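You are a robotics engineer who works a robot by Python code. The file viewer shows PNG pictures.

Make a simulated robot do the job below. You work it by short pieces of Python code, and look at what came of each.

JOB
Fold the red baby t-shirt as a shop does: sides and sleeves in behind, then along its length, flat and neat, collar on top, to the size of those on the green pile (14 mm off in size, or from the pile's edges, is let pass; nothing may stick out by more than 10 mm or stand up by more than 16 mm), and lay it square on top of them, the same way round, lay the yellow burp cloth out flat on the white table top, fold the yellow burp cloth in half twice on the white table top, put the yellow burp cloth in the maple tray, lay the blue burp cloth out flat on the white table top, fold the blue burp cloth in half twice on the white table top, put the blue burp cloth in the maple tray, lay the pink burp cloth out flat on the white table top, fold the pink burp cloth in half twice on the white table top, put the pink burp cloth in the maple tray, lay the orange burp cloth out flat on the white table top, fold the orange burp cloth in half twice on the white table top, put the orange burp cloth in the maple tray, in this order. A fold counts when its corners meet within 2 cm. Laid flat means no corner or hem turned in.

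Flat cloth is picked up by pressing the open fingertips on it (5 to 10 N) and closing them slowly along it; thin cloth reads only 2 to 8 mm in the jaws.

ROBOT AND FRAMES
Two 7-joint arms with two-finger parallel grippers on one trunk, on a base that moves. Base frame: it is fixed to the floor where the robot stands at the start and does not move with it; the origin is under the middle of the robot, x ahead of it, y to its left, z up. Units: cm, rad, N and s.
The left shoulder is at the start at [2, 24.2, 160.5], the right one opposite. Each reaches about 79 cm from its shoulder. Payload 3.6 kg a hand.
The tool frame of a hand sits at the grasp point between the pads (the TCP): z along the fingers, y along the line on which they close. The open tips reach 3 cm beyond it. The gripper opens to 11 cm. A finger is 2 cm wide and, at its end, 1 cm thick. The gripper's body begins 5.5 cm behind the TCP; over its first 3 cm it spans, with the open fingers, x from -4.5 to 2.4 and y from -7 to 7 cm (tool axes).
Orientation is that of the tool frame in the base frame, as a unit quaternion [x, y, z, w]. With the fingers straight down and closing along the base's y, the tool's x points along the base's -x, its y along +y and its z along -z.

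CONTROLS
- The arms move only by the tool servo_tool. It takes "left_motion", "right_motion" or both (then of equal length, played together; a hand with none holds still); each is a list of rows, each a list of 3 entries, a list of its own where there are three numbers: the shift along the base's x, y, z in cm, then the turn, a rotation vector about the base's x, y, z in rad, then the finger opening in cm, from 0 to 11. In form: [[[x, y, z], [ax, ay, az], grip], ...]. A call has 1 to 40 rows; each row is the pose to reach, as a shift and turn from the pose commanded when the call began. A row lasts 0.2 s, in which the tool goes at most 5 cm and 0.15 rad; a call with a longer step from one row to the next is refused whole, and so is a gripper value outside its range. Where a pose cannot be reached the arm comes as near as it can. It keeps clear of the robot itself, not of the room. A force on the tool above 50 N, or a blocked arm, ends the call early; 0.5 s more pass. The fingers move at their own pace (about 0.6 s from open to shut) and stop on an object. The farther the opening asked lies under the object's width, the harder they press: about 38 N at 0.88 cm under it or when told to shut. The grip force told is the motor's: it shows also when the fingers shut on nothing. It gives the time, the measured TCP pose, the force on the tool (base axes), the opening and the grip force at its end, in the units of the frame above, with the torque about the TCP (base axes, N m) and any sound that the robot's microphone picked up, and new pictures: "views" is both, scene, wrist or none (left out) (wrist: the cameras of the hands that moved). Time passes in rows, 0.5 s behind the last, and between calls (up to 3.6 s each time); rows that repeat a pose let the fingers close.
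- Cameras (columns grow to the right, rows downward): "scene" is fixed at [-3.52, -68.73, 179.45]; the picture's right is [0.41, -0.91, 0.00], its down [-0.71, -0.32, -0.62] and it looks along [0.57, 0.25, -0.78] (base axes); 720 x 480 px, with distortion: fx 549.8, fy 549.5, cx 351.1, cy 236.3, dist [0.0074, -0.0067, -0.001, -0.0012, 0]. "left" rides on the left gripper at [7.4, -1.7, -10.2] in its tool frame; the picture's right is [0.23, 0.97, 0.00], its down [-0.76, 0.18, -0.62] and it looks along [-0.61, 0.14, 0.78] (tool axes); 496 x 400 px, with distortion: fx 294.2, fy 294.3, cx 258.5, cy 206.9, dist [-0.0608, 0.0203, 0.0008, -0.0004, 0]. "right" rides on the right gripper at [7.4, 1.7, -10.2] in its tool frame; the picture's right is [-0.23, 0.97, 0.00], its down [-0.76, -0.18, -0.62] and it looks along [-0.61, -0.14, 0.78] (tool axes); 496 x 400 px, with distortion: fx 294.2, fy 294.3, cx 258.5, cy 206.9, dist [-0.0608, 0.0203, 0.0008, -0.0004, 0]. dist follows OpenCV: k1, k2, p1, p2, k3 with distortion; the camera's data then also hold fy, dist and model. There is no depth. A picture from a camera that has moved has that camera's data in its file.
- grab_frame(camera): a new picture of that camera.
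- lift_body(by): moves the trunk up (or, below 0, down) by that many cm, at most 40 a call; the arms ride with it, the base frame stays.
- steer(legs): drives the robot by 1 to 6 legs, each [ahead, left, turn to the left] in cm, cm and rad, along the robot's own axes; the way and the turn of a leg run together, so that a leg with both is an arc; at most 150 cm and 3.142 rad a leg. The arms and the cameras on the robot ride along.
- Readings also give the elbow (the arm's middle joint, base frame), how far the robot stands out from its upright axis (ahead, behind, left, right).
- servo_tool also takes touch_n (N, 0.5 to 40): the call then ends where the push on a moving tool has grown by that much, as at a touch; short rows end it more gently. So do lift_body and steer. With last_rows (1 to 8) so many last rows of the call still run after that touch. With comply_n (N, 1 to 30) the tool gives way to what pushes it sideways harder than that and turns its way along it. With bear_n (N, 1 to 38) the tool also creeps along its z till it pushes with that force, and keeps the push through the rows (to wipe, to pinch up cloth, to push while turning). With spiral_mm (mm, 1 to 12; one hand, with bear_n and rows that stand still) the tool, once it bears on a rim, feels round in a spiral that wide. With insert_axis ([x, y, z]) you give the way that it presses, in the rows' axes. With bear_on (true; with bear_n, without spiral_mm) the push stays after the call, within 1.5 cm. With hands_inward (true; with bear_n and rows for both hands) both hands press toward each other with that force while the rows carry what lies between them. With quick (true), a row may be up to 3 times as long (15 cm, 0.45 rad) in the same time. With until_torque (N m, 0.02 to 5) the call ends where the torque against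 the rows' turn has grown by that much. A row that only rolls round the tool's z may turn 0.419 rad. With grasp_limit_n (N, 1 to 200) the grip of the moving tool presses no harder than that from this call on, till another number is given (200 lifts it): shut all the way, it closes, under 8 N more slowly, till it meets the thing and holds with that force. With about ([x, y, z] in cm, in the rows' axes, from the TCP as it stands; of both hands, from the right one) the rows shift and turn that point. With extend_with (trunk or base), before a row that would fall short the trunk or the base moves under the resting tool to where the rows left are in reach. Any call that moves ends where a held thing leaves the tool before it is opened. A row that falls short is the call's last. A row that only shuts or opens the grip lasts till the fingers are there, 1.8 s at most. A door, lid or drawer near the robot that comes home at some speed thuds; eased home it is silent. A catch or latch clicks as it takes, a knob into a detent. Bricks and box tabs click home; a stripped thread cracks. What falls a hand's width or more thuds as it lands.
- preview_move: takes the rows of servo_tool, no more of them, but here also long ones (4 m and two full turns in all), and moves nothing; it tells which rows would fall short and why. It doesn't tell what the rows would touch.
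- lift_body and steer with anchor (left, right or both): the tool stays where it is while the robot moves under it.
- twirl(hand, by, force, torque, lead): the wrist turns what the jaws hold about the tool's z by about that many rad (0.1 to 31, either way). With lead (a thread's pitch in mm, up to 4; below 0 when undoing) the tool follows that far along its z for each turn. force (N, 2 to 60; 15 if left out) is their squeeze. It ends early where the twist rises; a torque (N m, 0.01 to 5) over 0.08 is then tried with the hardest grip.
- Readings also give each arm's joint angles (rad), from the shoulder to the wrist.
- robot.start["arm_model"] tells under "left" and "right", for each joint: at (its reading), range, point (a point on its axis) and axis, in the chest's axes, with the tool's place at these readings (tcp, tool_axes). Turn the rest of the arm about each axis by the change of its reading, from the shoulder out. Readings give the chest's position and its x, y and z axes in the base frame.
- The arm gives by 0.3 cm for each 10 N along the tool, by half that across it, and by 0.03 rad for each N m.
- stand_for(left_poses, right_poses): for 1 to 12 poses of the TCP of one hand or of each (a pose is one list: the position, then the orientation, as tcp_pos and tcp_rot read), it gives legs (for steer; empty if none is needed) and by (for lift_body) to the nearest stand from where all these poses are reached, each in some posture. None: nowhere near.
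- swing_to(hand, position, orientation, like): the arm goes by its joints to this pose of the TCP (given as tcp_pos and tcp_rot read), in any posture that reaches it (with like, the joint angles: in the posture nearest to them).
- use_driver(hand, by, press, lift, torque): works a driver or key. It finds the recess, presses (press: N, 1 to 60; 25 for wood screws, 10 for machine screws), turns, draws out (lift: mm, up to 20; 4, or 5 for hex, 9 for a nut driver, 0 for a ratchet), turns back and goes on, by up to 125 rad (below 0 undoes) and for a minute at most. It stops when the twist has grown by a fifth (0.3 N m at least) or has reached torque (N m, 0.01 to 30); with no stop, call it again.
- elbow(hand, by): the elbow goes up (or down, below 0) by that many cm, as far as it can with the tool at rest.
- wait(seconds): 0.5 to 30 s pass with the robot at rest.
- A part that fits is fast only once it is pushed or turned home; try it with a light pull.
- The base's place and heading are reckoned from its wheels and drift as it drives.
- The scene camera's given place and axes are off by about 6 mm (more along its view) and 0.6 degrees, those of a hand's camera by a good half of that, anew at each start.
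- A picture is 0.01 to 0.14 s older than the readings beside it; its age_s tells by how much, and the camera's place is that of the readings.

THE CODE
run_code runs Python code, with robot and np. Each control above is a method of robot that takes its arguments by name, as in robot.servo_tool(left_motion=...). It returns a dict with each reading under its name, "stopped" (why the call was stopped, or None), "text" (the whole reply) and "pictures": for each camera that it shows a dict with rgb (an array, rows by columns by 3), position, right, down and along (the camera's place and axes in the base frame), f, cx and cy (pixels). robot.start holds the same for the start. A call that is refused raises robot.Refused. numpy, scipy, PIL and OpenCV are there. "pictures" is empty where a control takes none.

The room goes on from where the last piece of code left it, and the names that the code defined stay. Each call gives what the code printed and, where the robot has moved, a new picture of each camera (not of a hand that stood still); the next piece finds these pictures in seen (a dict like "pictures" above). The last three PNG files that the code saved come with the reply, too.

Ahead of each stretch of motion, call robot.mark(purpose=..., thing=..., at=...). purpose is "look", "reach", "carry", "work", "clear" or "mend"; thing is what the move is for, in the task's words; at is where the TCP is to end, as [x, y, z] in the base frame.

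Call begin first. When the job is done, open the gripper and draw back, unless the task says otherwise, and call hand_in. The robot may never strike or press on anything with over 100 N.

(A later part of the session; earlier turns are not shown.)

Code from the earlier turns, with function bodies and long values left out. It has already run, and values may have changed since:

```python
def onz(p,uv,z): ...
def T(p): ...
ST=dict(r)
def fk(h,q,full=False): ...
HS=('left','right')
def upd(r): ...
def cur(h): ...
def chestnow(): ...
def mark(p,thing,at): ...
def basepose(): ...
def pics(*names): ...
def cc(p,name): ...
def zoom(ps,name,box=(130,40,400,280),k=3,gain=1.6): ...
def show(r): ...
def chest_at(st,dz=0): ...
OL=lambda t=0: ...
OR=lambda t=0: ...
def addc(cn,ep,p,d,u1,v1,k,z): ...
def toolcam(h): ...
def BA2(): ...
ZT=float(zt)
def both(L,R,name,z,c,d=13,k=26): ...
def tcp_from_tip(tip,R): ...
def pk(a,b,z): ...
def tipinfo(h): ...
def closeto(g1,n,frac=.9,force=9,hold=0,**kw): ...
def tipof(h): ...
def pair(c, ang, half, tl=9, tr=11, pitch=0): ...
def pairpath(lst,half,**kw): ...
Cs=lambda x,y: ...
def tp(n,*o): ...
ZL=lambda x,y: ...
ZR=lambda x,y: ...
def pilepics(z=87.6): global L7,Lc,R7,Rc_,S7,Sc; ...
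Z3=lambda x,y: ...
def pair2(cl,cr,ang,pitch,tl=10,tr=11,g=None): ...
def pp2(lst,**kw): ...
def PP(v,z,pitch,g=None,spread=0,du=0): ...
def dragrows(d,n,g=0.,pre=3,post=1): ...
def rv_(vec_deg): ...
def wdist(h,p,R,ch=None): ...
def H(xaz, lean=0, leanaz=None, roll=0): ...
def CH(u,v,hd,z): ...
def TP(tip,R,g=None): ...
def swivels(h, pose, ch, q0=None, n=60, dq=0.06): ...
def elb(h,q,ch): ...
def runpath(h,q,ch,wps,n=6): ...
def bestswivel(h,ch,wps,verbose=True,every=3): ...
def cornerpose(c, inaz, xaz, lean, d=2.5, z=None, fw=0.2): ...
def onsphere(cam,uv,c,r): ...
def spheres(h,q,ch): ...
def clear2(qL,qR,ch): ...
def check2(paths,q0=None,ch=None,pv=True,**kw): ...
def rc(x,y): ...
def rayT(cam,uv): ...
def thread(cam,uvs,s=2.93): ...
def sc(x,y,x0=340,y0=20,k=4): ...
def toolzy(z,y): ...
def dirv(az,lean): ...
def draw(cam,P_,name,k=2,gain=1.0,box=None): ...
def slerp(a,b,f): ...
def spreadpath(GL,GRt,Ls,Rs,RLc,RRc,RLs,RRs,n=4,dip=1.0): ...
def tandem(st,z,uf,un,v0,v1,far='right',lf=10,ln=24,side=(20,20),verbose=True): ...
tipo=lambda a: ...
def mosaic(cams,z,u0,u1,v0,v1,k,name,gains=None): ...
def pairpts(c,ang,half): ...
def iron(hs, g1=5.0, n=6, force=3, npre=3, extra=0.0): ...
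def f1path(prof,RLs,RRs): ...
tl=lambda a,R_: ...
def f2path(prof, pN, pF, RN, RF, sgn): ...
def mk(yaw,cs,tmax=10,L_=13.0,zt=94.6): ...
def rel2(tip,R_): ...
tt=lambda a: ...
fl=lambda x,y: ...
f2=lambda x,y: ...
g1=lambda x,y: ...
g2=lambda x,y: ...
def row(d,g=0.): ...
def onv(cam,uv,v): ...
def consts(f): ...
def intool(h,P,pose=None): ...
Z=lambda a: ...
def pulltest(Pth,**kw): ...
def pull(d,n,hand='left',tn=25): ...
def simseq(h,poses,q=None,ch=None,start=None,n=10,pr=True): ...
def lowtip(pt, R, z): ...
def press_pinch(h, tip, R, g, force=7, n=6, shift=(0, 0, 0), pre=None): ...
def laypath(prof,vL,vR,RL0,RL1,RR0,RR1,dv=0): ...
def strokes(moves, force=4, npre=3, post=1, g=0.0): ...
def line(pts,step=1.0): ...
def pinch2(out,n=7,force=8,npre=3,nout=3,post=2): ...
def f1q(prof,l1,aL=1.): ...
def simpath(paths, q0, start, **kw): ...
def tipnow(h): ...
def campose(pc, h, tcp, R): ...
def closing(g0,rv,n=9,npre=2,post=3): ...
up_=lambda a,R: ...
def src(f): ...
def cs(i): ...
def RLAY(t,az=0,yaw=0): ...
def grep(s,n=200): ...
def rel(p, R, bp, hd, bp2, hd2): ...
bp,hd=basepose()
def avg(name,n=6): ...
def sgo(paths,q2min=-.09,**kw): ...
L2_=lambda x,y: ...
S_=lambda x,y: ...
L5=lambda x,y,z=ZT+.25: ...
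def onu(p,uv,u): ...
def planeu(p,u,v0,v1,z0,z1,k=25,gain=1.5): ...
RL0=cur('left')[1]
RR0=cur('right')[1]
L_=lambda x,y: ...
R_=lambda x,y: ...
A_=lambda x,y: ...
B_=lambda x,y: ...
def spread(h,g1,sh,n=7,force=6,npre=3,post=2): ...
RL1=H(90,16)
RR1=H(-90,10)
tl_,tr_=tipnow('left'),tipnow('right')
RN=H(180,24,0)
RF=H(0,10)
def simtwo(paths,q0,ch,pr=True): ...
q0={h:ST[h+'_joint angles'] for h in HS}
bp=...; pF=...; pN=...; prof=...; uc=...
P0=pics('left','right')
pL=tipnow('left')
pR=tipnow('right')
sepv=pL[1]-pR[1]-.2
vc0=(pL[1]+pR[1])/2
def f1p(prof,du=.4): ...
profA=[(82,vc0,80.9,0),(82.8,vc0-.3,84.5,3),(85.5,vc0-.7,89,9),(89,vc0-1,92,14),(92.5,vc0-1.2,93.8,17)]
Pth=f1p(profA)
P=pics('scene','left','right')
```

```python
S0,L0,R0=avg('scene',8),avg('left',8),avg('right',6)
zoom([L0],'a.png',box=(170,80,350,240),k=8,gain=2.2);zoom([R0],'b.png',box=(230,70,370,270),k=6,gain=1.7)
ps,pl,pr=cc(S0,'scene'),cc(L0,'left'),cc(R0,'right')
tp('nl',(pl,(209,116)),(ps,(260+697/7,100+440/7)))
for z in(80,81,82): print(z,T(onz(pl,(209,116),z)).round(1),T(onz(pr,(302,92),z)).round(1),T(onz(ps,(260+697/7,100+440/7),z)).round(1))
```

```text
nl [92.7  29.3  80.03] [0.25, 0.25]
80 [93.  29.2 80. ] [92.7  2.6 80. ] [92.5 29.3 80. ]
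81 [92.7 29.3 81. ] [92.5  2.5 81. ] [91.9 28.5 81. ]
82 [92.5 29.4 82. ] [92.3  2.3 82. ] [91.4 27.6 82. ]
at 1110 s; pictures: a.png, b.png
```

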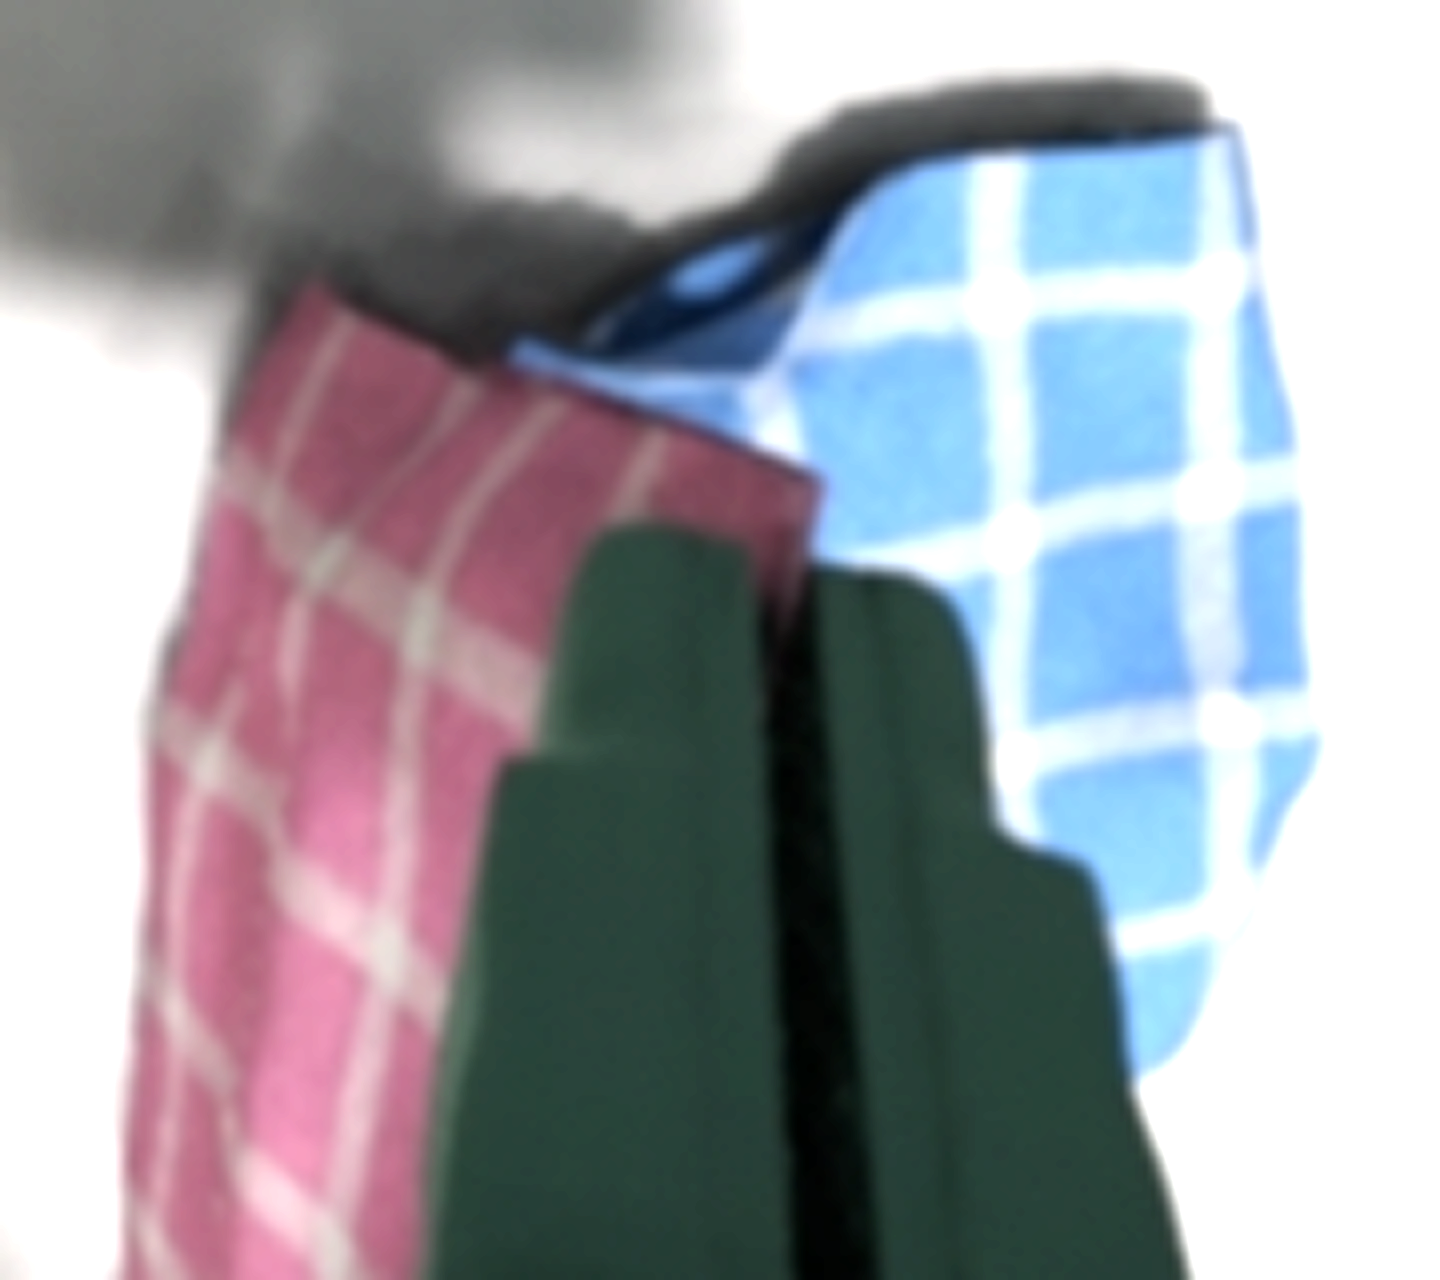

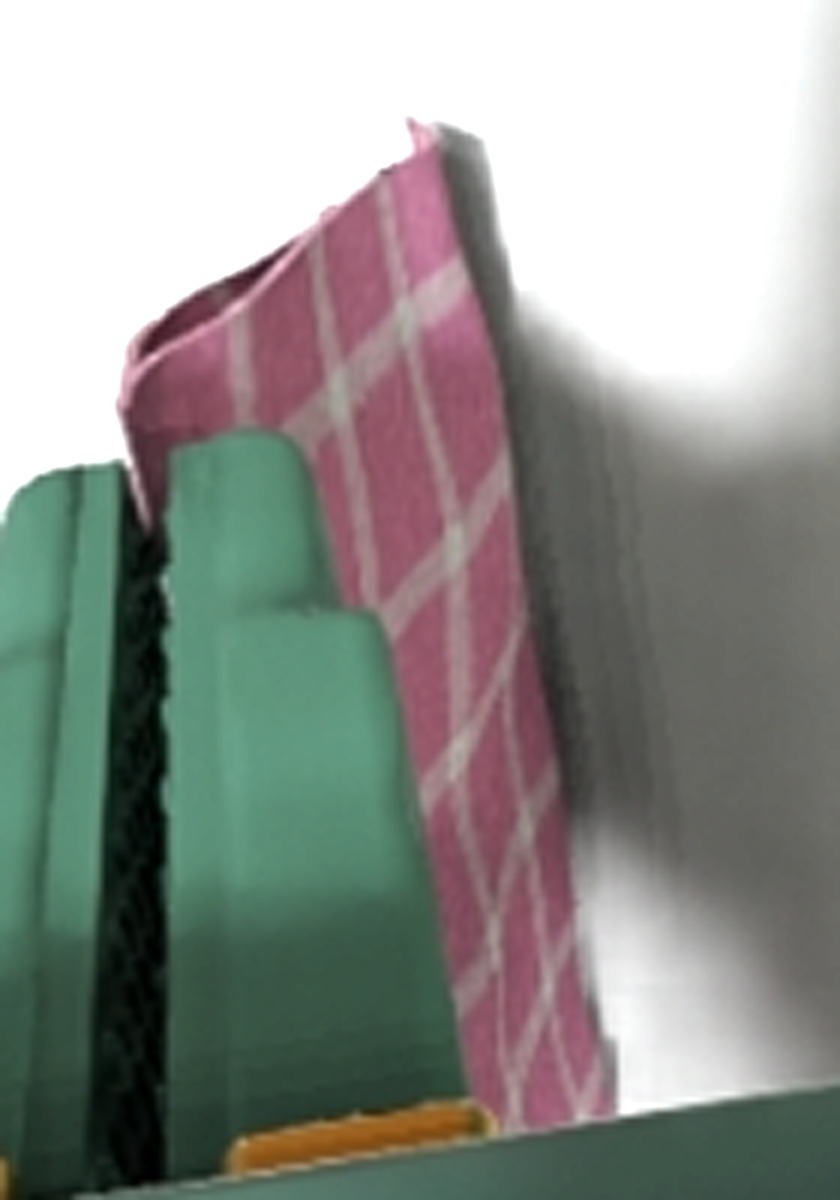

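```python
vc=vc0-1.2
profB=[(90.5,vc,93.2,19),(87.5,vc,91,23),(84,vc,88.2,26),(80.5,vc,85,28),(77.9,vc,82.5,28),(76.6,vc,81.3,28)]
def f1q(prof,l1,aL=1.,du=.4):
    return {'left':[TP([u_+du,v_+sepv/2+.05,z_+.13+.012*(l1-16)*min(1,(i+1)/3)],tl(17+(a-17)*aL,H(90,16+(l1-16)*min(1,(i+1)/3))),0) for i,(u_,v_,z_,a) in enumerate(prof)],'right':[TP([u_-du,v_-sepv/2,z_],tl(a,RR1),0) for u_,v_,z_,a in prof]}
for l1,aL in[(16,1),(16,.5),(22,.6),(26,.6)]: check2(f1q(profB,l1,aL),pv=False)
```

```text
left q_end [ 0.24  0.6  -0.69  1.99  0.58 -1.73 -0.39] elb [42.  37.1 99.4] | arm max v 43.1, elbow min z 99.3, q2min 0.25 q4min 1.53 q6 -2.24..-1.73 err 0.0
  right q_end [ 1.35 -0.11 -2.13  1.62  1.47 -1.83  1.27] elb [ 77.1 -15.1 114.7] | arm max v 12.4, elbow min z 114.7, q2min -0.11 q4min 1.38 q6 -1.83..-1.79 err 0.0
  clearance 5.5 (11, 11) row 0
  left q_end [ 0.28  0.55 -0.66  1.96  0.71 -1.86 -0.41] elb [43.4 36.2 99. ] | arm max v 42.2, elbow min z 99.0, q2min 0.24 q4min 1.52 q6 -2.27..-1.86 err 0.0
  right q_end [ 1.35 -0.11 -2.13  1.62  1.47 -1.83  1.27] elb [ 77.1 -15.1 114.7] | arm max v 12.4, elbow min z 114.7, q2min -0.11 q4min 1.38 q6 -1.83..-1.79 err 0.0
  clearance 5.6 (11, 11) row 0
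  left q_end [ 0.31  0.54 -0.75  1.94  0.63 -1.94 -0.29] elb [44.3 35.8 98.9] | arm max v 41.8, elbow min z 98.9, q2min 0.24 q4min 1.52 q6 -2.29..-1.94 err 0.0
  right q_end [ 1.35 -0.11 -2.13  1.62  1.47 -1.83  1.27] elb [ 77.1 -15.1 114.7] | arm max v 12.4, elbow min z 114.7, q2min -0.11 q4min 1.38 q6 -1.83..-1.79 err 0.0
  clearance 3.6 (11, 11) row 4
  left q_end [ 0.33  0.52 -0.8   1.92  0.6  -2.02 -0.22] elb [45.1 35.2 98.7] | arm max v 41.2, elbow min z 98.7, q2min 0.24 q4min 1.51 q6 -2.30..-2.02 err 0.0
  right q_end [ 1.35 -0.11 -2.13  1.62  1.47 -1.83  1.27] elb [ 77.1 -15.1 114.7] | arm max v 12.4, elbow min z 114.7, q2min -0.11 q4min 1.38 q6 -1.83..-1.79 err 0.0
  clearance 2.3 (11, 11) row 4
at 1110 s; pictures: none, as the robot has not moved
```

```python
ch=chestnow();fam=swivels('left',cur('left'),ch,ST['left_joint angles'],dq=.04)
for q in fam:
    e=ch[0]+ch[1]@fk('left',q,True)[2][3]
    if e[2]<104.8 and q[1]>-.1 and q[0]<1.2:
        print(q.round(2),e.round(1));check2(f1q(profB,16,.7),q0={'left':q},pv=False)
```

```text
[ 0.84  0.23 -0.57  1.45  1.   -2.23 -0.5 ] [ 60.5  30.5 104.7]
  left q_end [ 0.26  0.57 -0.67  1.97  0.66 -1.81 -0.4 ] elb [42.8 36.6 99.1] | arm max v 42.6, elbow min z 99.1, q2min 0.25 q4min 1.52 q6 -2.25..-1.81 err 0.0
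  right q_end [ 1.35 -0.11 -2.13  1.62  1.47 -1.83  1.27] elb [ 77.1 -15.1 114.7] | arm max v 12.4, elbow min z 114.7, q2min -0.11 q4min 1.38 q6 -1.83..-1.79 err 0.0
  clearance 5.5 (11, 11) row 0
[ 0.82  0.2  -0.53  1.45  0.96 -2.24 -0.53] [ 60.4  29.6 104.3]
  left q_end [ 0.23  0.54 -0.63  1.97  0.64 -1.81 -0.45] elb [42.4 35.6 98.5] | arm max v 41.6, elbow min z 98.5, q2min 0.21 q4min 1.52 q6 -2.27..-1.81 err 0.0
  right q_end [ 1.35 -0.11 -2.13  1.62  1.47 -1.83  1.27] elb [ 77.1 -15.1 114.7] | arm max v 12.4, elbow min z 114.7, q2min -0.11 q4min 1.38 q6 -1.83..-1.79 err 0.0
  clearance 5.6 (11, 11) row 0
[ 0.81  0.17 -0.48  1.45  0.92 -2.25 -0.57] [ 60.4  28.7 103.8]
  left q_end [ 0.2   0.5  -0.58  1.97  0.62 -1.82 -0.49] elb [42.  34.7 97.9] | arm max v 40.7, elbow min z 97.9, q2min 0.18 q4min 1.52 q6 -2.28..-1.82 err 0.0
  right q_end [ 1.35 -0.11 -2.13  1.62  1.47 -1.83  1.27] elb [ 77.1 -15.1 114.7] | arm max v 12.4, elbow min z 114.7, q2min -0.11 q4min 1.38 q6 -1.83..-1.79 err 0.0
  clearance 5.6 (11, 11) row 0
[ 0.79  0.14 -0.44  1.45  0.87 -2.25 -0.6 ] [ 60.3  27.9 103.5]
  left q_end [ 0.18  0.47 -0.54  1.97  0.59 -1.82 -0.53] elb [41.6 33.6 97.4] | arm max v 39.6, elbow min z 97.3, q2min 0.15 q4min 1.52 q6 -2.28..-1.82 err 0.0
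  right q_end [ 1.35 -0.11 -2.13  1.62  1.47 -1.83  1.27] elb [ 77.1 -15.1 114.7] | arm max v 12.4, elbow min z 114.7, q2min -0.11 q4min 1.38 q6 -1.83..-1.79 err 0.0
  clearance 5.6 (11, 11) row 0
[ 0.78  0.1  -0.39  1.45  0.83 -2.25 -0.64] [ 60.3  27.  103.1]
  left q_end [ 0.16  0.43 -0.5   1.97  0.57 -1.82 -0.58] elb [41.2 32.6 96.9] | arm max v 38.6, elbow min z 96.8, q2min 0.11 q4min 1.52 q6 -2.28..-1.82 err 0.0
  right q_end [ 1.35 -0.11 -2.13  1.62  1.47 -1.83  1.27] elb [ 77.1 -15.1 114.7] | arm max v 12.4, elbow min z 114.7, q2min -0.11 q4min 1.38 q6 -1.83..-1.79 err 0.0
  clearance 5.6 (11, 11) row 0
[ 0.76  0.07 -0.35  1.45  0.78 -2.25 -0.67] [ 60.3  26.1 102.9]
  left q_end [ 0.13  0.4  -0.46  1.97  0.55 -1.82 -0.62] elb [40.9 31.5 96.4] | arm max v 37.5, elbow min z 96.4, q2min 0.08 q4min 1.52 q6 -2.28..-1.82 err 0.0
  right q_end [ 1.35 -0.11 -2.13  1.62  1.47 -1.83  1.27] elb [ 77.1 -15.1 114.7] | arm max v 12.4, elbow min z 114.7, q2min -0.11 q4min 1.38 q6 -1.83..-1.79 err 0.0
  clearance 5.6 (11, 11) row 0
[ 0.75  0.04 -0.31  1.45  0.73 -2.25 -0.71] [ 60.3  25.2 102.6]
  left q_end [ 0.12  0.36 -0.42  1.97  0.52 -1.82 -0.67] elb [40.6 30.4 96. ] | arm max v 36.4, elbow min z 96.0, q2min 0.05 q4min 1.52 q6 -2.28..-1.82 err 0.0
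  right q_end [ 1.35 -0.11 -2.13  1.62  1.47 -1.83  1.27] elb [ 77.1 -15.1 114.7] | arm max v 12.4, elbow min z 114.7, q2min -0.11 q4min 1.38 q6 -1.83..-1.79 err 0.0
  clearance 5.6 (11, 11) row 0
[ 0.74  0.01 -0.27  1.45  0.69 -2.25 -0.75] [ 60.3  24.3 102.5]
  left q_end [ 0.1   0.32 -0.38  1.97  0.5  -1.81 -0.72] elb [40.4 29.2 95.6] | arm max v 35.2, elbow min z 95.6, q2min 0.02 q4min 1.52 q6 -2.27..-1.81 err 0.0
  right q_end [ 1.35 -0.11 -2.13  1.62  1.47 -1.83  1.27] elb [ 77.1 -15.1 114.7] | arm max v 12.4, elbow min z 114.7, q2min -0.11 q4min 1.38 q6 -1.83..-1.79 err 0.0
  clearance 5.6 (11, 11) row 0
[ 0.74 -0.02 -0.24  1.45  0.64 -2.24 -0.79] [ 60.3  23.5 102.3]
  left q_end [ 0.08  0.28 -0.35  1.97  0.47 -1.81 -0.77] elb [40.2 28.  95.3] | arm max v 35.2, elbow min z 95.2, q2min -0.02 q4min 1.52 q6 -2.26..-1.81 err 0.0
  right q_end [ 1.35 -0.11 -2.13  1.62  1.47 -1.83  1.27] elb [ 77.1 -15.1 114.7] | arm max v 12.4, elbow min z 114.7, q2min -0.11 q4min 1.38 q6 -1.83..-1.79 err 0.0
  clearance 5.6 (11, 11) row 0
[ 0.73 -0.05 -0.2   1.45  0.59 -2.23 -0.83] [ 60.3  22.6 102.2]
  left q_end [ 0.07  0.24 -0.31  1.97  0.44 -1.8  -0.82] elb [40.1 26.8 95. ] | arm max v 35.2, elbow min z 95.0, q2min -0.05 q4min 1.52 q6 -2.25..-1.80 err 0.0
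  right q_end [ 1.35 -0.11 -2.13  1.62  1.47 -1.83  1.27] elb [ 77.1 -15.1 114.7] | arm max v 12.4, elbow min z 114.7, q2min -0.11 q4min 1.38 q6 -1.83..-1.79 err 0.0
  clearance 5.6 (11, 11) row 0
[ 0.72 -0.08 -0.16  1.45  0.54 -2.22 -0.87] [ 60.3  21.8 102.2]
  left q_end [ 0.05  0.2  -0.28  1.97  0.41 -1.79 -0.87] elb [40.  25.6 94.7] | arm max v 35.2, elbow min z 94.7, q2min -0.08 q4min 1.52 q6 -2.24..-1.79 err 0.0
  right q_end [ 1.35 -0.11 -2.13  1.62  1.47 -1.83  1.27] elb [ 77.1 -15.1 114.7] | arm max v 12.4, elbow min z 114.7, q2min -0.11 q4min 1.38 q6 -1.83..-1.79 err 0.0
  clearance 5.6 (11, 11) row 0
at 1110 s; pictures: none, as the robot has not moved
```

```python
mark('work','left elbow clear of the wall',cur('left')[0])
r=upd(robot.elbow(hand='left',by=-1.8));print(T(r['left_elbow']).round(1),r['left_joint angles'])
Pth=f1q(profB,16,.8);check2(Pth,pv=False)
mark('work','pink burp cloth',Pth['right'][-1][0])
r=sgo(Pth,step=[2,2.8,3,3,2.4,1.5],vmax=41.0)
S0,L0,R0=avg('scene',5),avg('left',5),avg('right',4)
zoom([L0,R0],'a.png',box=(0,0,496,300),k=2,gain=1.6)
mosaic([cc(S0,'scene'),cc(L0,'left'),cc(R0,'right')],ZT+.6,70,108,-2,38,16,'m.png',gains=[1.3,1.6,1.3])
```

```text
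[ 60.6  27.9 103.1] [0.789, 0.126, -0.424, 1.45, 0.869, -2.264, -0.604]
  left q_end [ 0.17  0.47 -0.54  1.98  0.57 -1.8  -0.54] elb [41.2 33.7 97.2] | arm max v 39.7, elbow min z 97.2, q2min 0.14 q4min 1.52 q6 -2.28..-1.80 err 0.0
  right q_end [ 1.36 -0.1  -2.13  1.63  1.47 -1.84  1.27] elb [ 77.1 -15.1 114.7] | arm max v 12.4, elbow min z 114.7, q2min -0.10 q4min 1.38 q6 -1.84..-1.79 err 0.0
  clearance 5.6 (11, 11) row 1
t=1113.8 stopped: None
  > stops so far: 4, the hardest at 51 N
  left [75.59 27.82 84.09] z [ 0.42  0.28 -0.86] F [0.27 0.82 0.3 ] op 0.22 38.3 elb [40.81 33.61 97.25] q [ 0.16  0.48 -0.54  1.99  0.56 -1.8  -0.53]
  right [74.75  4.25 83.75] z [ 0.47 -0.17 -0.87] F [-0.15  1.38 -0.1 ] op 0.22 37.7 elb [ 77.03 -15.18 114.53] q [ 1.35 -0.11 -2.13  1.62  1.47 -1.85  1.28]
at 1114 s; pictures: scene, right, left, a.png, m.png
```

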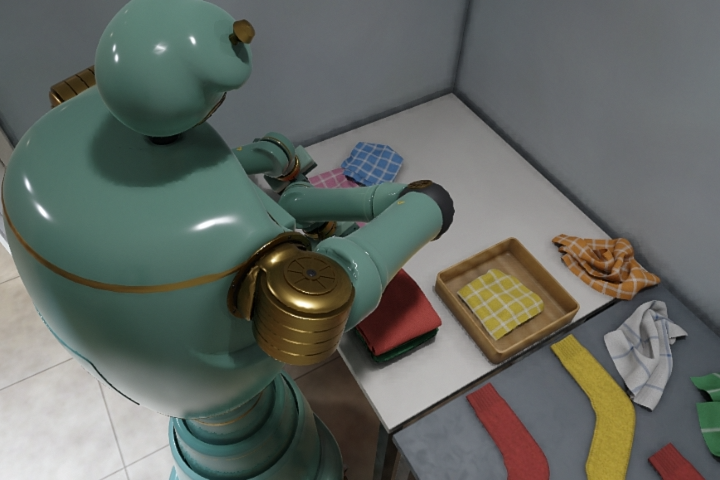

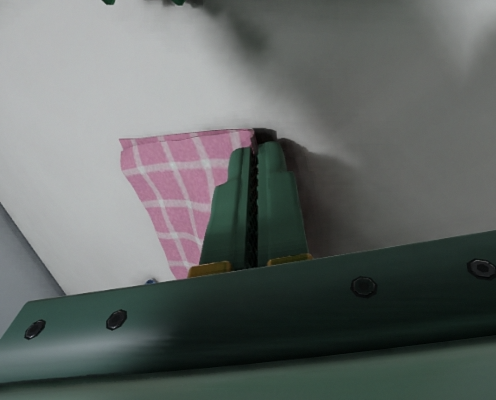

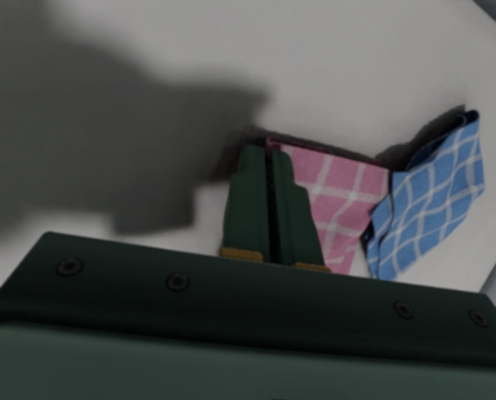

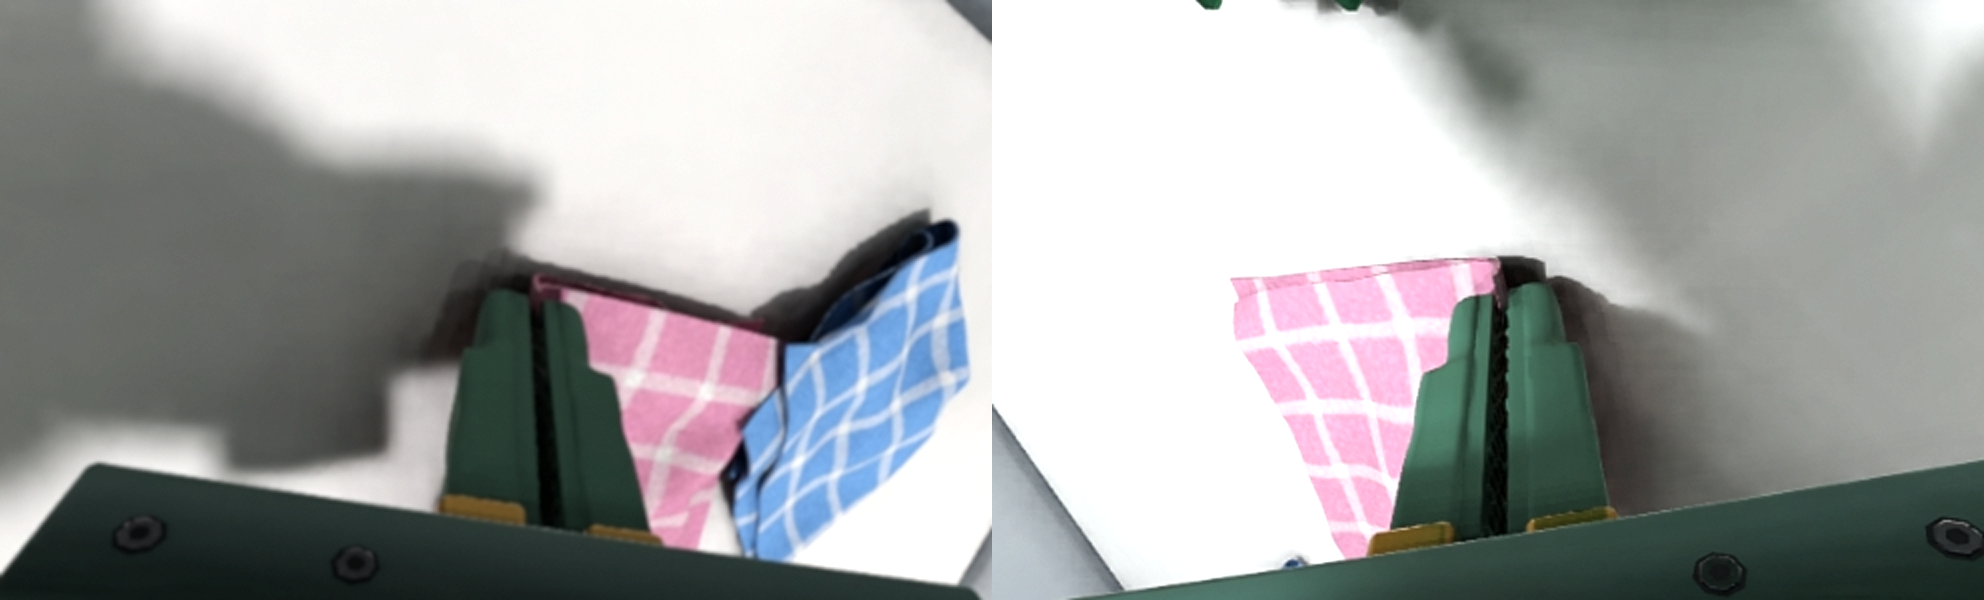

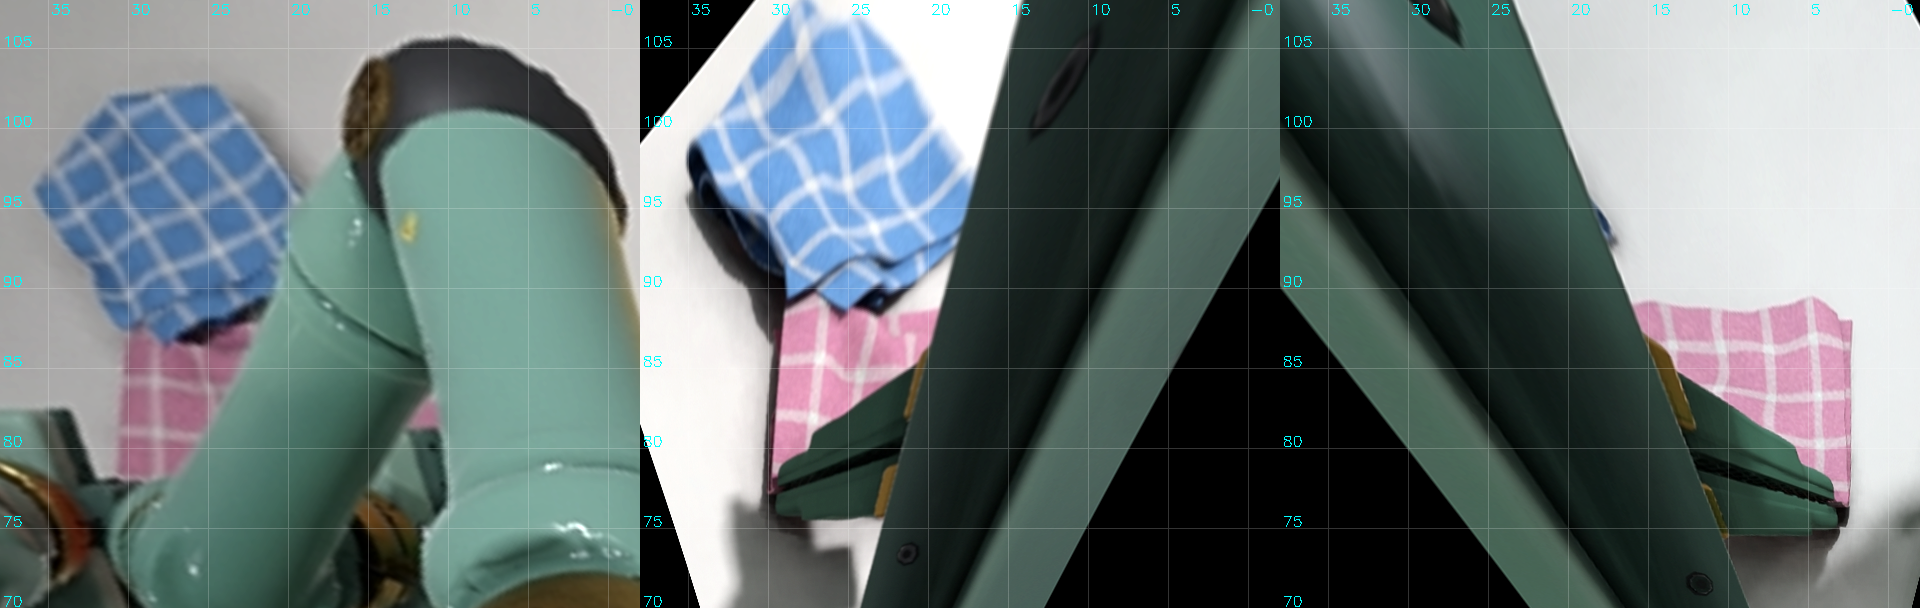

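```python
bp=np.array(basepose()[:2]);hd=basepose()[2];print(bp,hd)
tl_,tr_=tipnow('left'),tipnow('right');RL0=cur('left')[1];RR0=cur('right')[1]
pN=np.array([76.9,16.6,ZT+.85]);pF=np.array([86.8,16.5,ZT+.55]);uc=81.85
prof=[(uc,16.5,ZT+.55,0,0),(uc,21,88,0,-15),(uc,27,92.5,0,-32),(uc,21,87.5,0,-38),(uc,14,81.4,0,-38)]
for b2 in[(43,-1.5,17),(43,-2.5,18.5),(42.5,0,14)]:
    print('==',b2)
    hl=rel(pN+[-.8,2,6],RN,bp,hd,b2[:2],b2[2]);hr=rel(pF+[0,0,6],RF,bp,hd,b2[:2],b2[2])
    Pth={'left':[TP(tl_+[-.6,0,.25],RL0,1.8),TP(tl_+[-1.2,-.8,3],RL0,2.2),TP([76,22,87],slerp(RL0,hl[1],.55),3.6),TP(*hl,4.6)],
     'right':[TP(tr_+[-.6,0,.25],RR0,1.8),TP(tr_+[-1.0,.3,3],RR0,2.2),TP([82,5,87.5],slerp(RR0,hr[1],.55),3.6),TP(*hr,4.6)]}
    q=check2(Pth,pv=False)
    simtwo(f2path(prof,pN,pF,RN,RF,1),q,CH(*b2,125.8))
```

```text
Traceback (most recent call last):
  File "code537", line 1, in <module>
    bp=np.array(basepose()[:2]);hd=basepose()[2];print(bp,hd)
ValueError: setting an array element with a sequence. The requested array has an inhomogeneous shape after 1 dimensions. The detected shape was (2,) + inhomogeneous part.
at 1114 s; pictures: none, as the robot has not moved
```

```python
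bp,hd=basepose();bp=np.array(bp)[:2];print(bp,hd)
tl_,tr_=tipnow('left'),tipnow('right');RL0=cur('left')[1];RR0=cur('right')[1]
pN=np.array([76.9,16.6,ZT+.85]);pF=np.array([86.8,16.5,ZT+.55]);uc=81.85
prof=[(uc,16.5,ZT+.55,0,0),(uc,21,88,0,-15),(uc,27,92.5,0,-32),(uc,21,87.5,0,-38),(uc,14,81.4,0,-38)]
for b2 in[(43,-1.5,17),(43,-2.5,18.5),(42.5,0,14)]:
    print('==',b2)
    hl=rel(pN+[-.8,2,6],RN,bp,hd,b2[:2],b2[2]);hr=rel(pF+[0,0,6],RF,bp,hd,b2[:2],b2[2])
    Pth={'left':[TP(tl_+[-.6,0,.25],RL0,1.8),TP(tl_+[-1.2,-.8,3],RL0,2.2),TP([76,22,87],slerp(RL0,hl[1],.55),3.6),TP(*hl,4.6)],
     'right':[TP(tr_+[-.6,0,.25],RR0,1.8),TP(tr_+[-1.0,.3,3],RR0,2.2),TP([82,5,87.5],slerp(RR0,hr[1],.55),3.6),TP(*hr,4.6)]}
    q=check2(Pth,pv=False)
    simtwo(f2path(prof,pN,pF,RN,RF,1),q,CH(*b2,125.8))
```

```text
[38.95 -4.25] 12.614955722557758
== (43, -1.5, 17)
  left q_end [-0.12 -0.27 -0.28  2.23  0.42 -2.03  0.47] elb [38.1 10.6 95.7] | arm max v 39.8, elbow min z 94.3, q2min -0.27 q4min 1.99 q6 -2.21..-1.80 err 0.0
  right q_end [ 1.41 -0.02 -1.82  1.31  1.66 -1.55 -0.94] elb [ 78.6 -16.9 117. ] | arm max v 18.1, elbow min z 114.5, q2min -0.12 q4min 1.31 q6 -1.91..-1.55 err 0.0
  clearance 3.2 (15, 15) row 13
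   l [75.7 16.6 83.5] q [-0.1  -0.17 -0.36  2.    0.32 -1.75  0.5 ] elb [40. 16. 95.] maxv 27.0 marg 0.15 q4min 2.00 err 0.0
   l [75.7 20.3 90.9] q [-0.05 -0.23 -0.4   2.16  0.16 -2.03  0.48] elb [42. 15. 95.] maxv 26.9 marg 0.17 q4min 2.02 err 0.0
   l [75.7 25.6 95.1] q [ 0.03 -0.15 -0.45  2.21  0.02 -2.14  0.44] elb [43. 18. 95.] maxv 28.8 marg 0.18 q4min 2.17 err 0.0
   l [75.7 19.4 90. ] q [-0.01 -0.13 -0.67  1.98 -0.22 -2.03  0.65] elb [42. 17. 95.] maxv 28.0 marg 0.26 q4min 1.98 err 0.0
   l [75.7 12.4 83.9] q [-0.   -0.2  -0.79  1.67 -0.34 -1.92  0.86] elb [42. 15. 95.] maxv 27.3 marg 0.20 q4min 1.67 err 0.0
   r [86.3 16.4 83.4] q [ 1.28 -0.07 -1.85  1.11  1.54 -1.42 -1.08] elb [ 80. -10. 113.] maxv 24.1 marg 0.33 q4min 1.11 err 0.0
   r [86.3 20.2 90.9] q [ 1.37  0.03 -1.74  1.34  1.46 -1.3  -1.02] elb [ 83. -13. 116.] maxv 25.7 marg 0.34 q4min 1.14 err 0.0
   r [86.3 25.4 95. ] q [ 1.34  0.05 -1.64  1.38  1.28 -1.06 -1.03] elb [ 83. -13. 116.] maxv 28.4 marg 0.44 q4min 1.35 err 0.0
   r [86.3 19.1 89.8] q [ 1.2   0.27 -1.66  1.56  1.01 -0.87 -1.03] elb [ 83. -20. 112.] maxv 27.8 marg 0.47 q4min 1.40 err 0.0
   r [86.3 12.1 83.7] q [ 1.07  0.44 -1.69  1.61  0.85 -0.71 -1.09] elb [ 81. -26. 109.] maxv 21.6 marg 0.69 q4min 1.57 err 0.0
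   clear [np.float64(3.0), np.float64(3.0), np.float64(3.0), np.float64(3.0), np.float64(3.0)]
== (43, -2.5, 18.5)
  left q_end [-0.09 -0.26 -0.27  2.21  0.45 -2.04  0.45] elb [38.7 10.9 95.5] | arm max v 39.8, elbow min z 94.3, q2min -0.26 q4min 1.99 q6 -2.22..-1.80 err 0.0
  right q_end [ 1.41 -0.02 -1.81  1.3   1.66 -1.56 -0.93] elb [ 78.6 -17.  116.9] | arm max v 18.0, elbow min z 114.5, q2min -0.11 q4min 1.30 q6 -1.91..-1.56 err 0.0
  clearance 3.3 (13, 17) row 13
   l [75.7 16.6 83.5] q [-0.08 -0.17 -0.35  1.98  0.34 -1.75  0.48] elb [40. 15. 95.] maxv 26.0 marg 0.15 q4min 1.98 err 0.0
   l [75.7 20.3 90.9] q [-0.03 -0.22 -0.39  2.15  0.19 -2.03  0.46] elb [42. 14. 95.] maxv 25.9 marg 0.18 q4min 2.00 err 0.0
   l [75.7 25.6 95.1] q [ 0.05 -0.14 -0.44  2.19  0.04 -2.13  0.42] elb [43. 17. 95.] maxv 28.8 marg 0.18 q4min 2.15 err 0.0
   l [75.7 19.4 90. ] q [ 0.01 -0.12 -0.67  1.97 -0.2  -2.02  0.63] elb [42. 17. 95.] maxv 28.0 marg 0.27 q4min 1.97 err 0.0
   l [75.7 12.4 83.9] q [ 0.01 -0.19 -0.8   1.67 -0.33 -1.91  0.84] elb [42. 14. 95.] maxv 26.4 marg 0.21 q4min 1.67 err 0.0
   r [86.3 16.4 83.4] q [ 1.28 -0.07 -1.84  1.1   1.54 -1.42 -1.08] elb [ 81. -10. 113.] maxv 24.1 marg 0.33 q4min 1.10 err 0.0
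   r [86.3 20.2 90.9] q [ 1.37  0.03 -1.74  1.33  1.46 -1.3  -1.  ] elb [ 83. -13. 116.] maxv 25.7 marg 0.35 q4min 1.13 err 0.0
   r [86.3 25.4 95. ] q [ 1.34  0.05 -1.64  1.36  1.27 -1.06 -1.02] elb [ 83. -13. 116.] maxv 28.4 marg 0.44 q4min 1.34 err 0.0
   r [86.3 19.1 89.8] q [ 1.2   0.27 -1.66  1.55  1.   -0.87 -1.  ] elb [ 83. -20. 112.] maxv 27.8 marg 0.47 q4min 1.39 err 0.0
   r [86.3 12.1 83.7] q [ 1.07  0.44 -1.69  1.61  0.83 -0.72 -1.06] elb [ 82. -26. 109.] maxv 21.6 marg 0.69 q4min 1.56 err 0.0
   clear [np.float64(3.0), np.float64(3.0), np.float64(3.0), np.float64(3.0), np.float64(3.0)]
== (42.5, 0, 14)
  left q_end [-0.14 -0.27 -0.29  2.24  0.38 -2.02  0.5 ] elb [37.5 10.3 95.8] | arm max v 39.8, elbow min z 94.2, q2min -0.27 q4min 1.99 q6 -2.21..-1.80 err 0.0
  right q_end [ 1.41 -0.05 -1.82  1.29  1.65 -1.54 -0.99] elb [ 78.3 -16.3 117. ] | arm max v 18.8, elbow min z 114.5, q2min -0.12 q4min 1.29 q6 -1.91..-1.54 err 0.0
  clearance 2.9 (13, 15) row 13
   l [75.7 16.6 83.5] q [-0.12 -0.18 -0.36  2.01  0.28 -1.74  0.54] elb [40. 17. 95.] maxv 28.5 marg 0.14 q4min 2.01 err 0.0
   l [75.7 20.3 90.9] q [-0.06 -0.24 -0.4   2.17  0.13 -2.04  0.52] elb [42. 16. 96.] maxv 28.4 marg 0.16 q4min 2.03 err 0.0
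   l [75.7 25.6 95.1] q [ 0.01 -0.16 -0.45  2.22 -0.02 -2.15  0.47] elb [43. 19. 95.] maxv 28.9 marg 0.16 q4min 2.18 err 0.0
   l [75.7 19.4 90. ] q [-0.02 -0.15 -0.66  1.97 -0.24 -2.05  0.68] elb [42. 18. 95.] maxv 28.9 marg 0.24 q4min 1.97 err 0.0
   l [75.7 12.4 83.9] q [-0.01 -0.23 -0.77  1.65 -0.36 -1.94  0.9 ] elb [43. 16. 96.] maxv 28.7 marg 0.17 q4min 1.65 err 0.0
   r [86.3 16.4 83.4] q [ 1.28 -0.09 -1.85  1.1   1.54 -1.41 -1.14] elb [ 79. -10. 113.] maxv 24.2 marg 0.31 q4min 1.10 err 0.0
   r [86.3 20.2 90.9] q [ 1.37  0.01 -1.74  1.33  1.47 -1.29 -1.07] elb [ 81. -13. 116.] maxv 25.7 marg 0.32 q4min 1.13 err 0.0
   r [86.3 25.4 95. ] q [ 1.34  0.03 -1.64  1.36  1.3  -1.05 -1.1 ] elb [ 81. -13. 116.] maxv 28.4 marg 0.42 q4min 1.33 err 0.0
   r [86.3 19.1 89.8] q [ 1.2   0.25 -1.66  1.54  1.06 -0.85 -1.11] elb [ 81. -20. 112.] maxv 27.8 marg 0.45 q4min 1.38 err 0.0
   r [86.3 12.1 83.7] q [ 1.08  0.42 -1.69  1.58  0.92 -0.69 -1.2 ] elb [ 79. -26. 109.] maxv 21.6 marg 0.67 q4min 1.55 err 0.0
   clear [np.float64(3.0), np.float64(3.0), np.float64(3.0), np.float64(3.0), np.float64(3.0)]
at 1114 s; pictures: none, as the robot has not moved
```

```python
b2=(43,-2.5,17)
hl=rel(pN+[-.8,1.5,6],RN,bp,hd,b2[:2],b2[2]);hr=rel(pF+[0,0,6],RF,bp,hd,b2[:2],b2[2]);print(hl[0],hr[0])
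Pth={'left':[TP(tl_+[-.6,0,.25],RL0,1.8),TP(tl_+[-1.2,-.8,3],RL0,2.2),TP([76,22.5,87.5],slerp(RL0,hl[1],.5),3.6)],
     'right':[TP(tr_+[-.6,0,.25],RR0,1.8),TP(tr_+[-1.0,.3,3],RR0,2.2),TP([82,5,88],slerp(RR0,hr[1],.5),3.6)]}
q=check2(Pth,pv=False)
mark('clear','pink burp cloth',Pth['right'][-1][0])
r=sgo(Pth,step=[1,3,4],vmax=41.0)
S0,L0,R0=avg('scene',5),avg('left',5),avg('right',4)
zoom([L0,R0],'a.png',box=(0,0,496,300),k=2,gain=1.6)
mosaic([cc(S0,'scene'),cc(L0,'left'),cc(R0,'right')],ZT+.6,70,108,-2,38,16,'m.png',gains=[1.3,1.6,1.3])
```

```text
[73.52 13.76 86.79] [84.07 11.34 86.49]
  left q_end [ 0.1   0.01 -0.25  2.16  0.67 -2.24 -0.  ] elb [42.5 20.6 94.3] | arm max v 39.8, elbow min z 94.3, q2min 0.01 q4min 1.99 q6 -2.24..-1.80 err 0.0
  right q_end [ 1.48  0.1  -1.92  1.7   1.49 -1.68  0.18] elb [ 80.1 -20.8 118.7] | arm max v 12.9, elbow min z 114.5, q2min -0.11 q4min 1.63 q6 -1.90..-1.68 err 0.0
  clearance 4.2 (11, 11) row 5
t=1116.8 stopped: None
  > stops so far: 4, the hardest at 51 N
  left [74.8  22.23 90.27] z [ 0.37  0.13 -0.92] F [-0.54  0.22  0.4 ] op 3.62 0.0 elb [42.54 20.54 93.83] q [ 0.09  0.01 -0.24  2.16  0.67 -2.24 -0.01]
  right [80.91  5.13 90.97] z [ 0.35 -0.03 -0.93] F [-0.02 -0.14  0.  ] op 3.64 0.0 elb [ 80.12 -20.9  118.91] q [ 1.48  0.11 -1.92  1.71  1.5  -1.67  0.18]
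at 1117 s; pictures: scene, right, left, a.png, m.png
```

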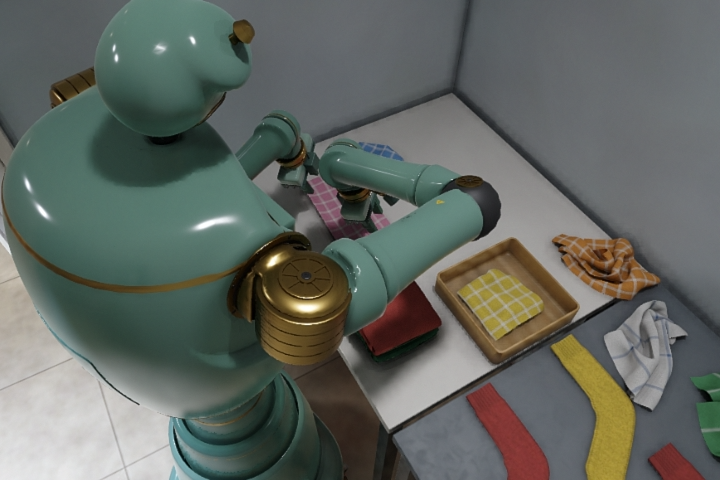

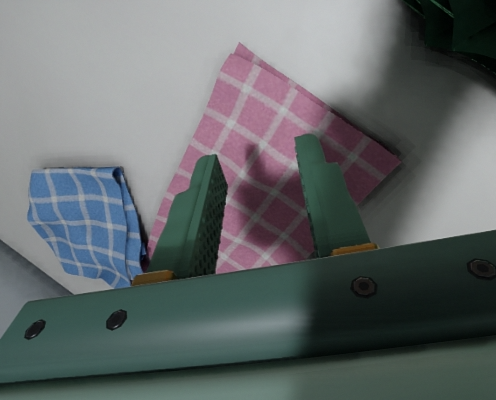

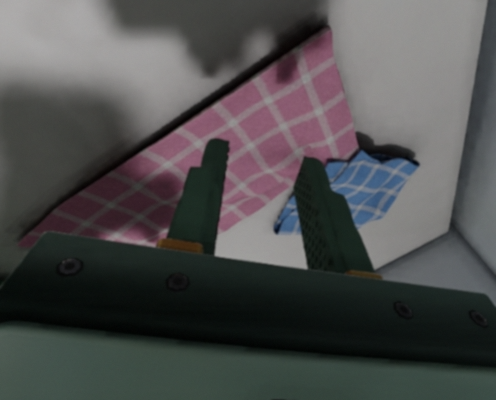

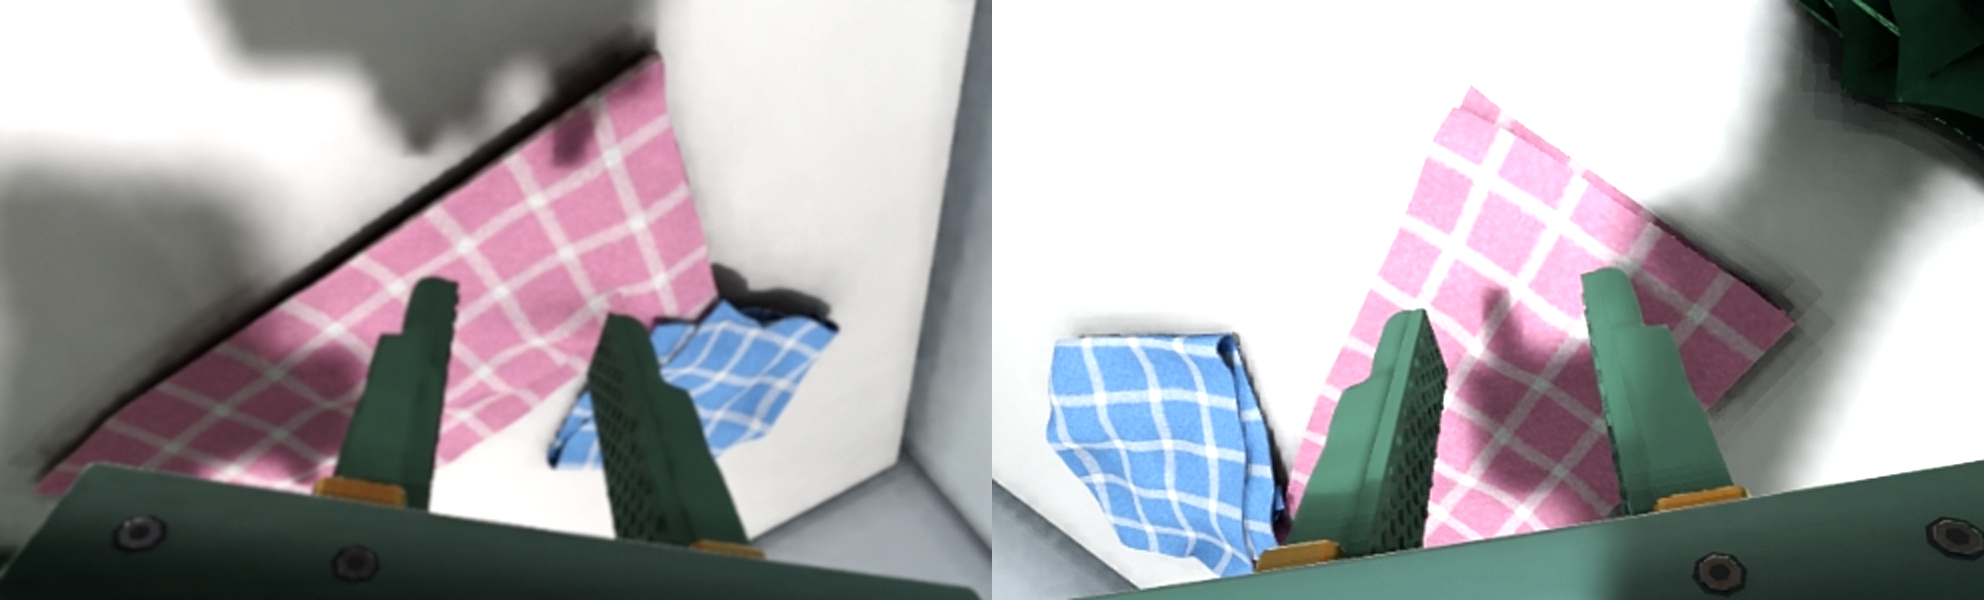

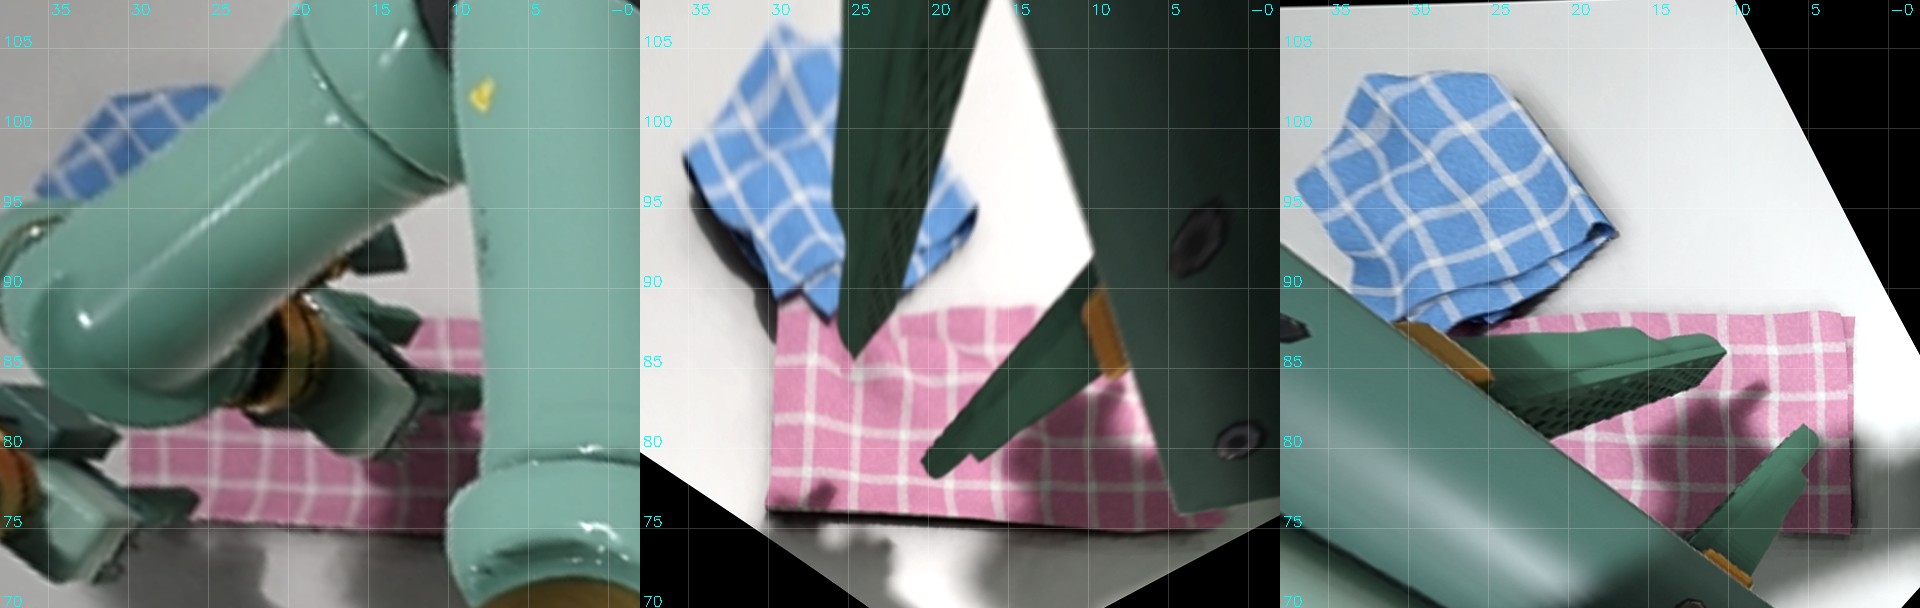

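```python
ch=chestnow();fam=swivels('left',cur('left'),ch,ST['left_joint angles'],dq=.05)
Pth={'left':[TP(*hl,4.6)],'right':[TP(*hr,4.6)]}
for q in fam:
    e=ch[0]+ch[1]@fk('left',q,True)[2][3]
    if e[2]<98 and q[1]>.15 and q[0]<1.2:
        Q=simseq('left',Pth['left'],q=q,pr=False)[-1];Q2=simseq('left',f2path(prof,pN,pF,RN,RF,1)['left'],q=Q,ch=CH(*b2,125.8),pr=False)
        print(q.round(2),e.round(1),'->',Q[1].round(2),np.array(Q2)[:,1].round(2))
```

```text
[ 0.27  0.43 -0.57  2.16  0.97 -2.21  0.46] [44.4 33.1 97.4] -> 0.16 [ 0.2   0.11  0.14  0.1  -0.01]
[ 0.24  0.38 -0.52  2.16  0.94 -2.22  0.41] [43.9 31.6 96.6] -> 0.1 [ 0.16  0.06  0.11  0.08 -0.03]
[ 0.21  0.33 -0.48  2.16  0.91 -2.24  0.36] [43.5 30.1 96. ] -> 0.05 [ 0.11  0.02  0.08  0.05 -0.05]
[ 0.19  0.28 -0.43  2.16  0.88 -2.25  0.3 ] [43.2 28.5 95.5] -> -0.01 [ 0.07 -0.02  0.04  0.03 -0.07]
[ 0.16  0.22 -0.39  2.16  0.84 -2.25  0.24] [42.9 26.9 95.1] -> -0.06 [ 0.02 -0.06  0.01  0.   -0.09]
[ 0.14  0.17 -0.35  2.16  0.8  -2.25  0.18] [42.6 25.3 94.7] -> -0.11 [-0.02 -0.1  -0.03 -0.03 -0.11]
at 1117 s; pictures: none, as the robot has not moved
```

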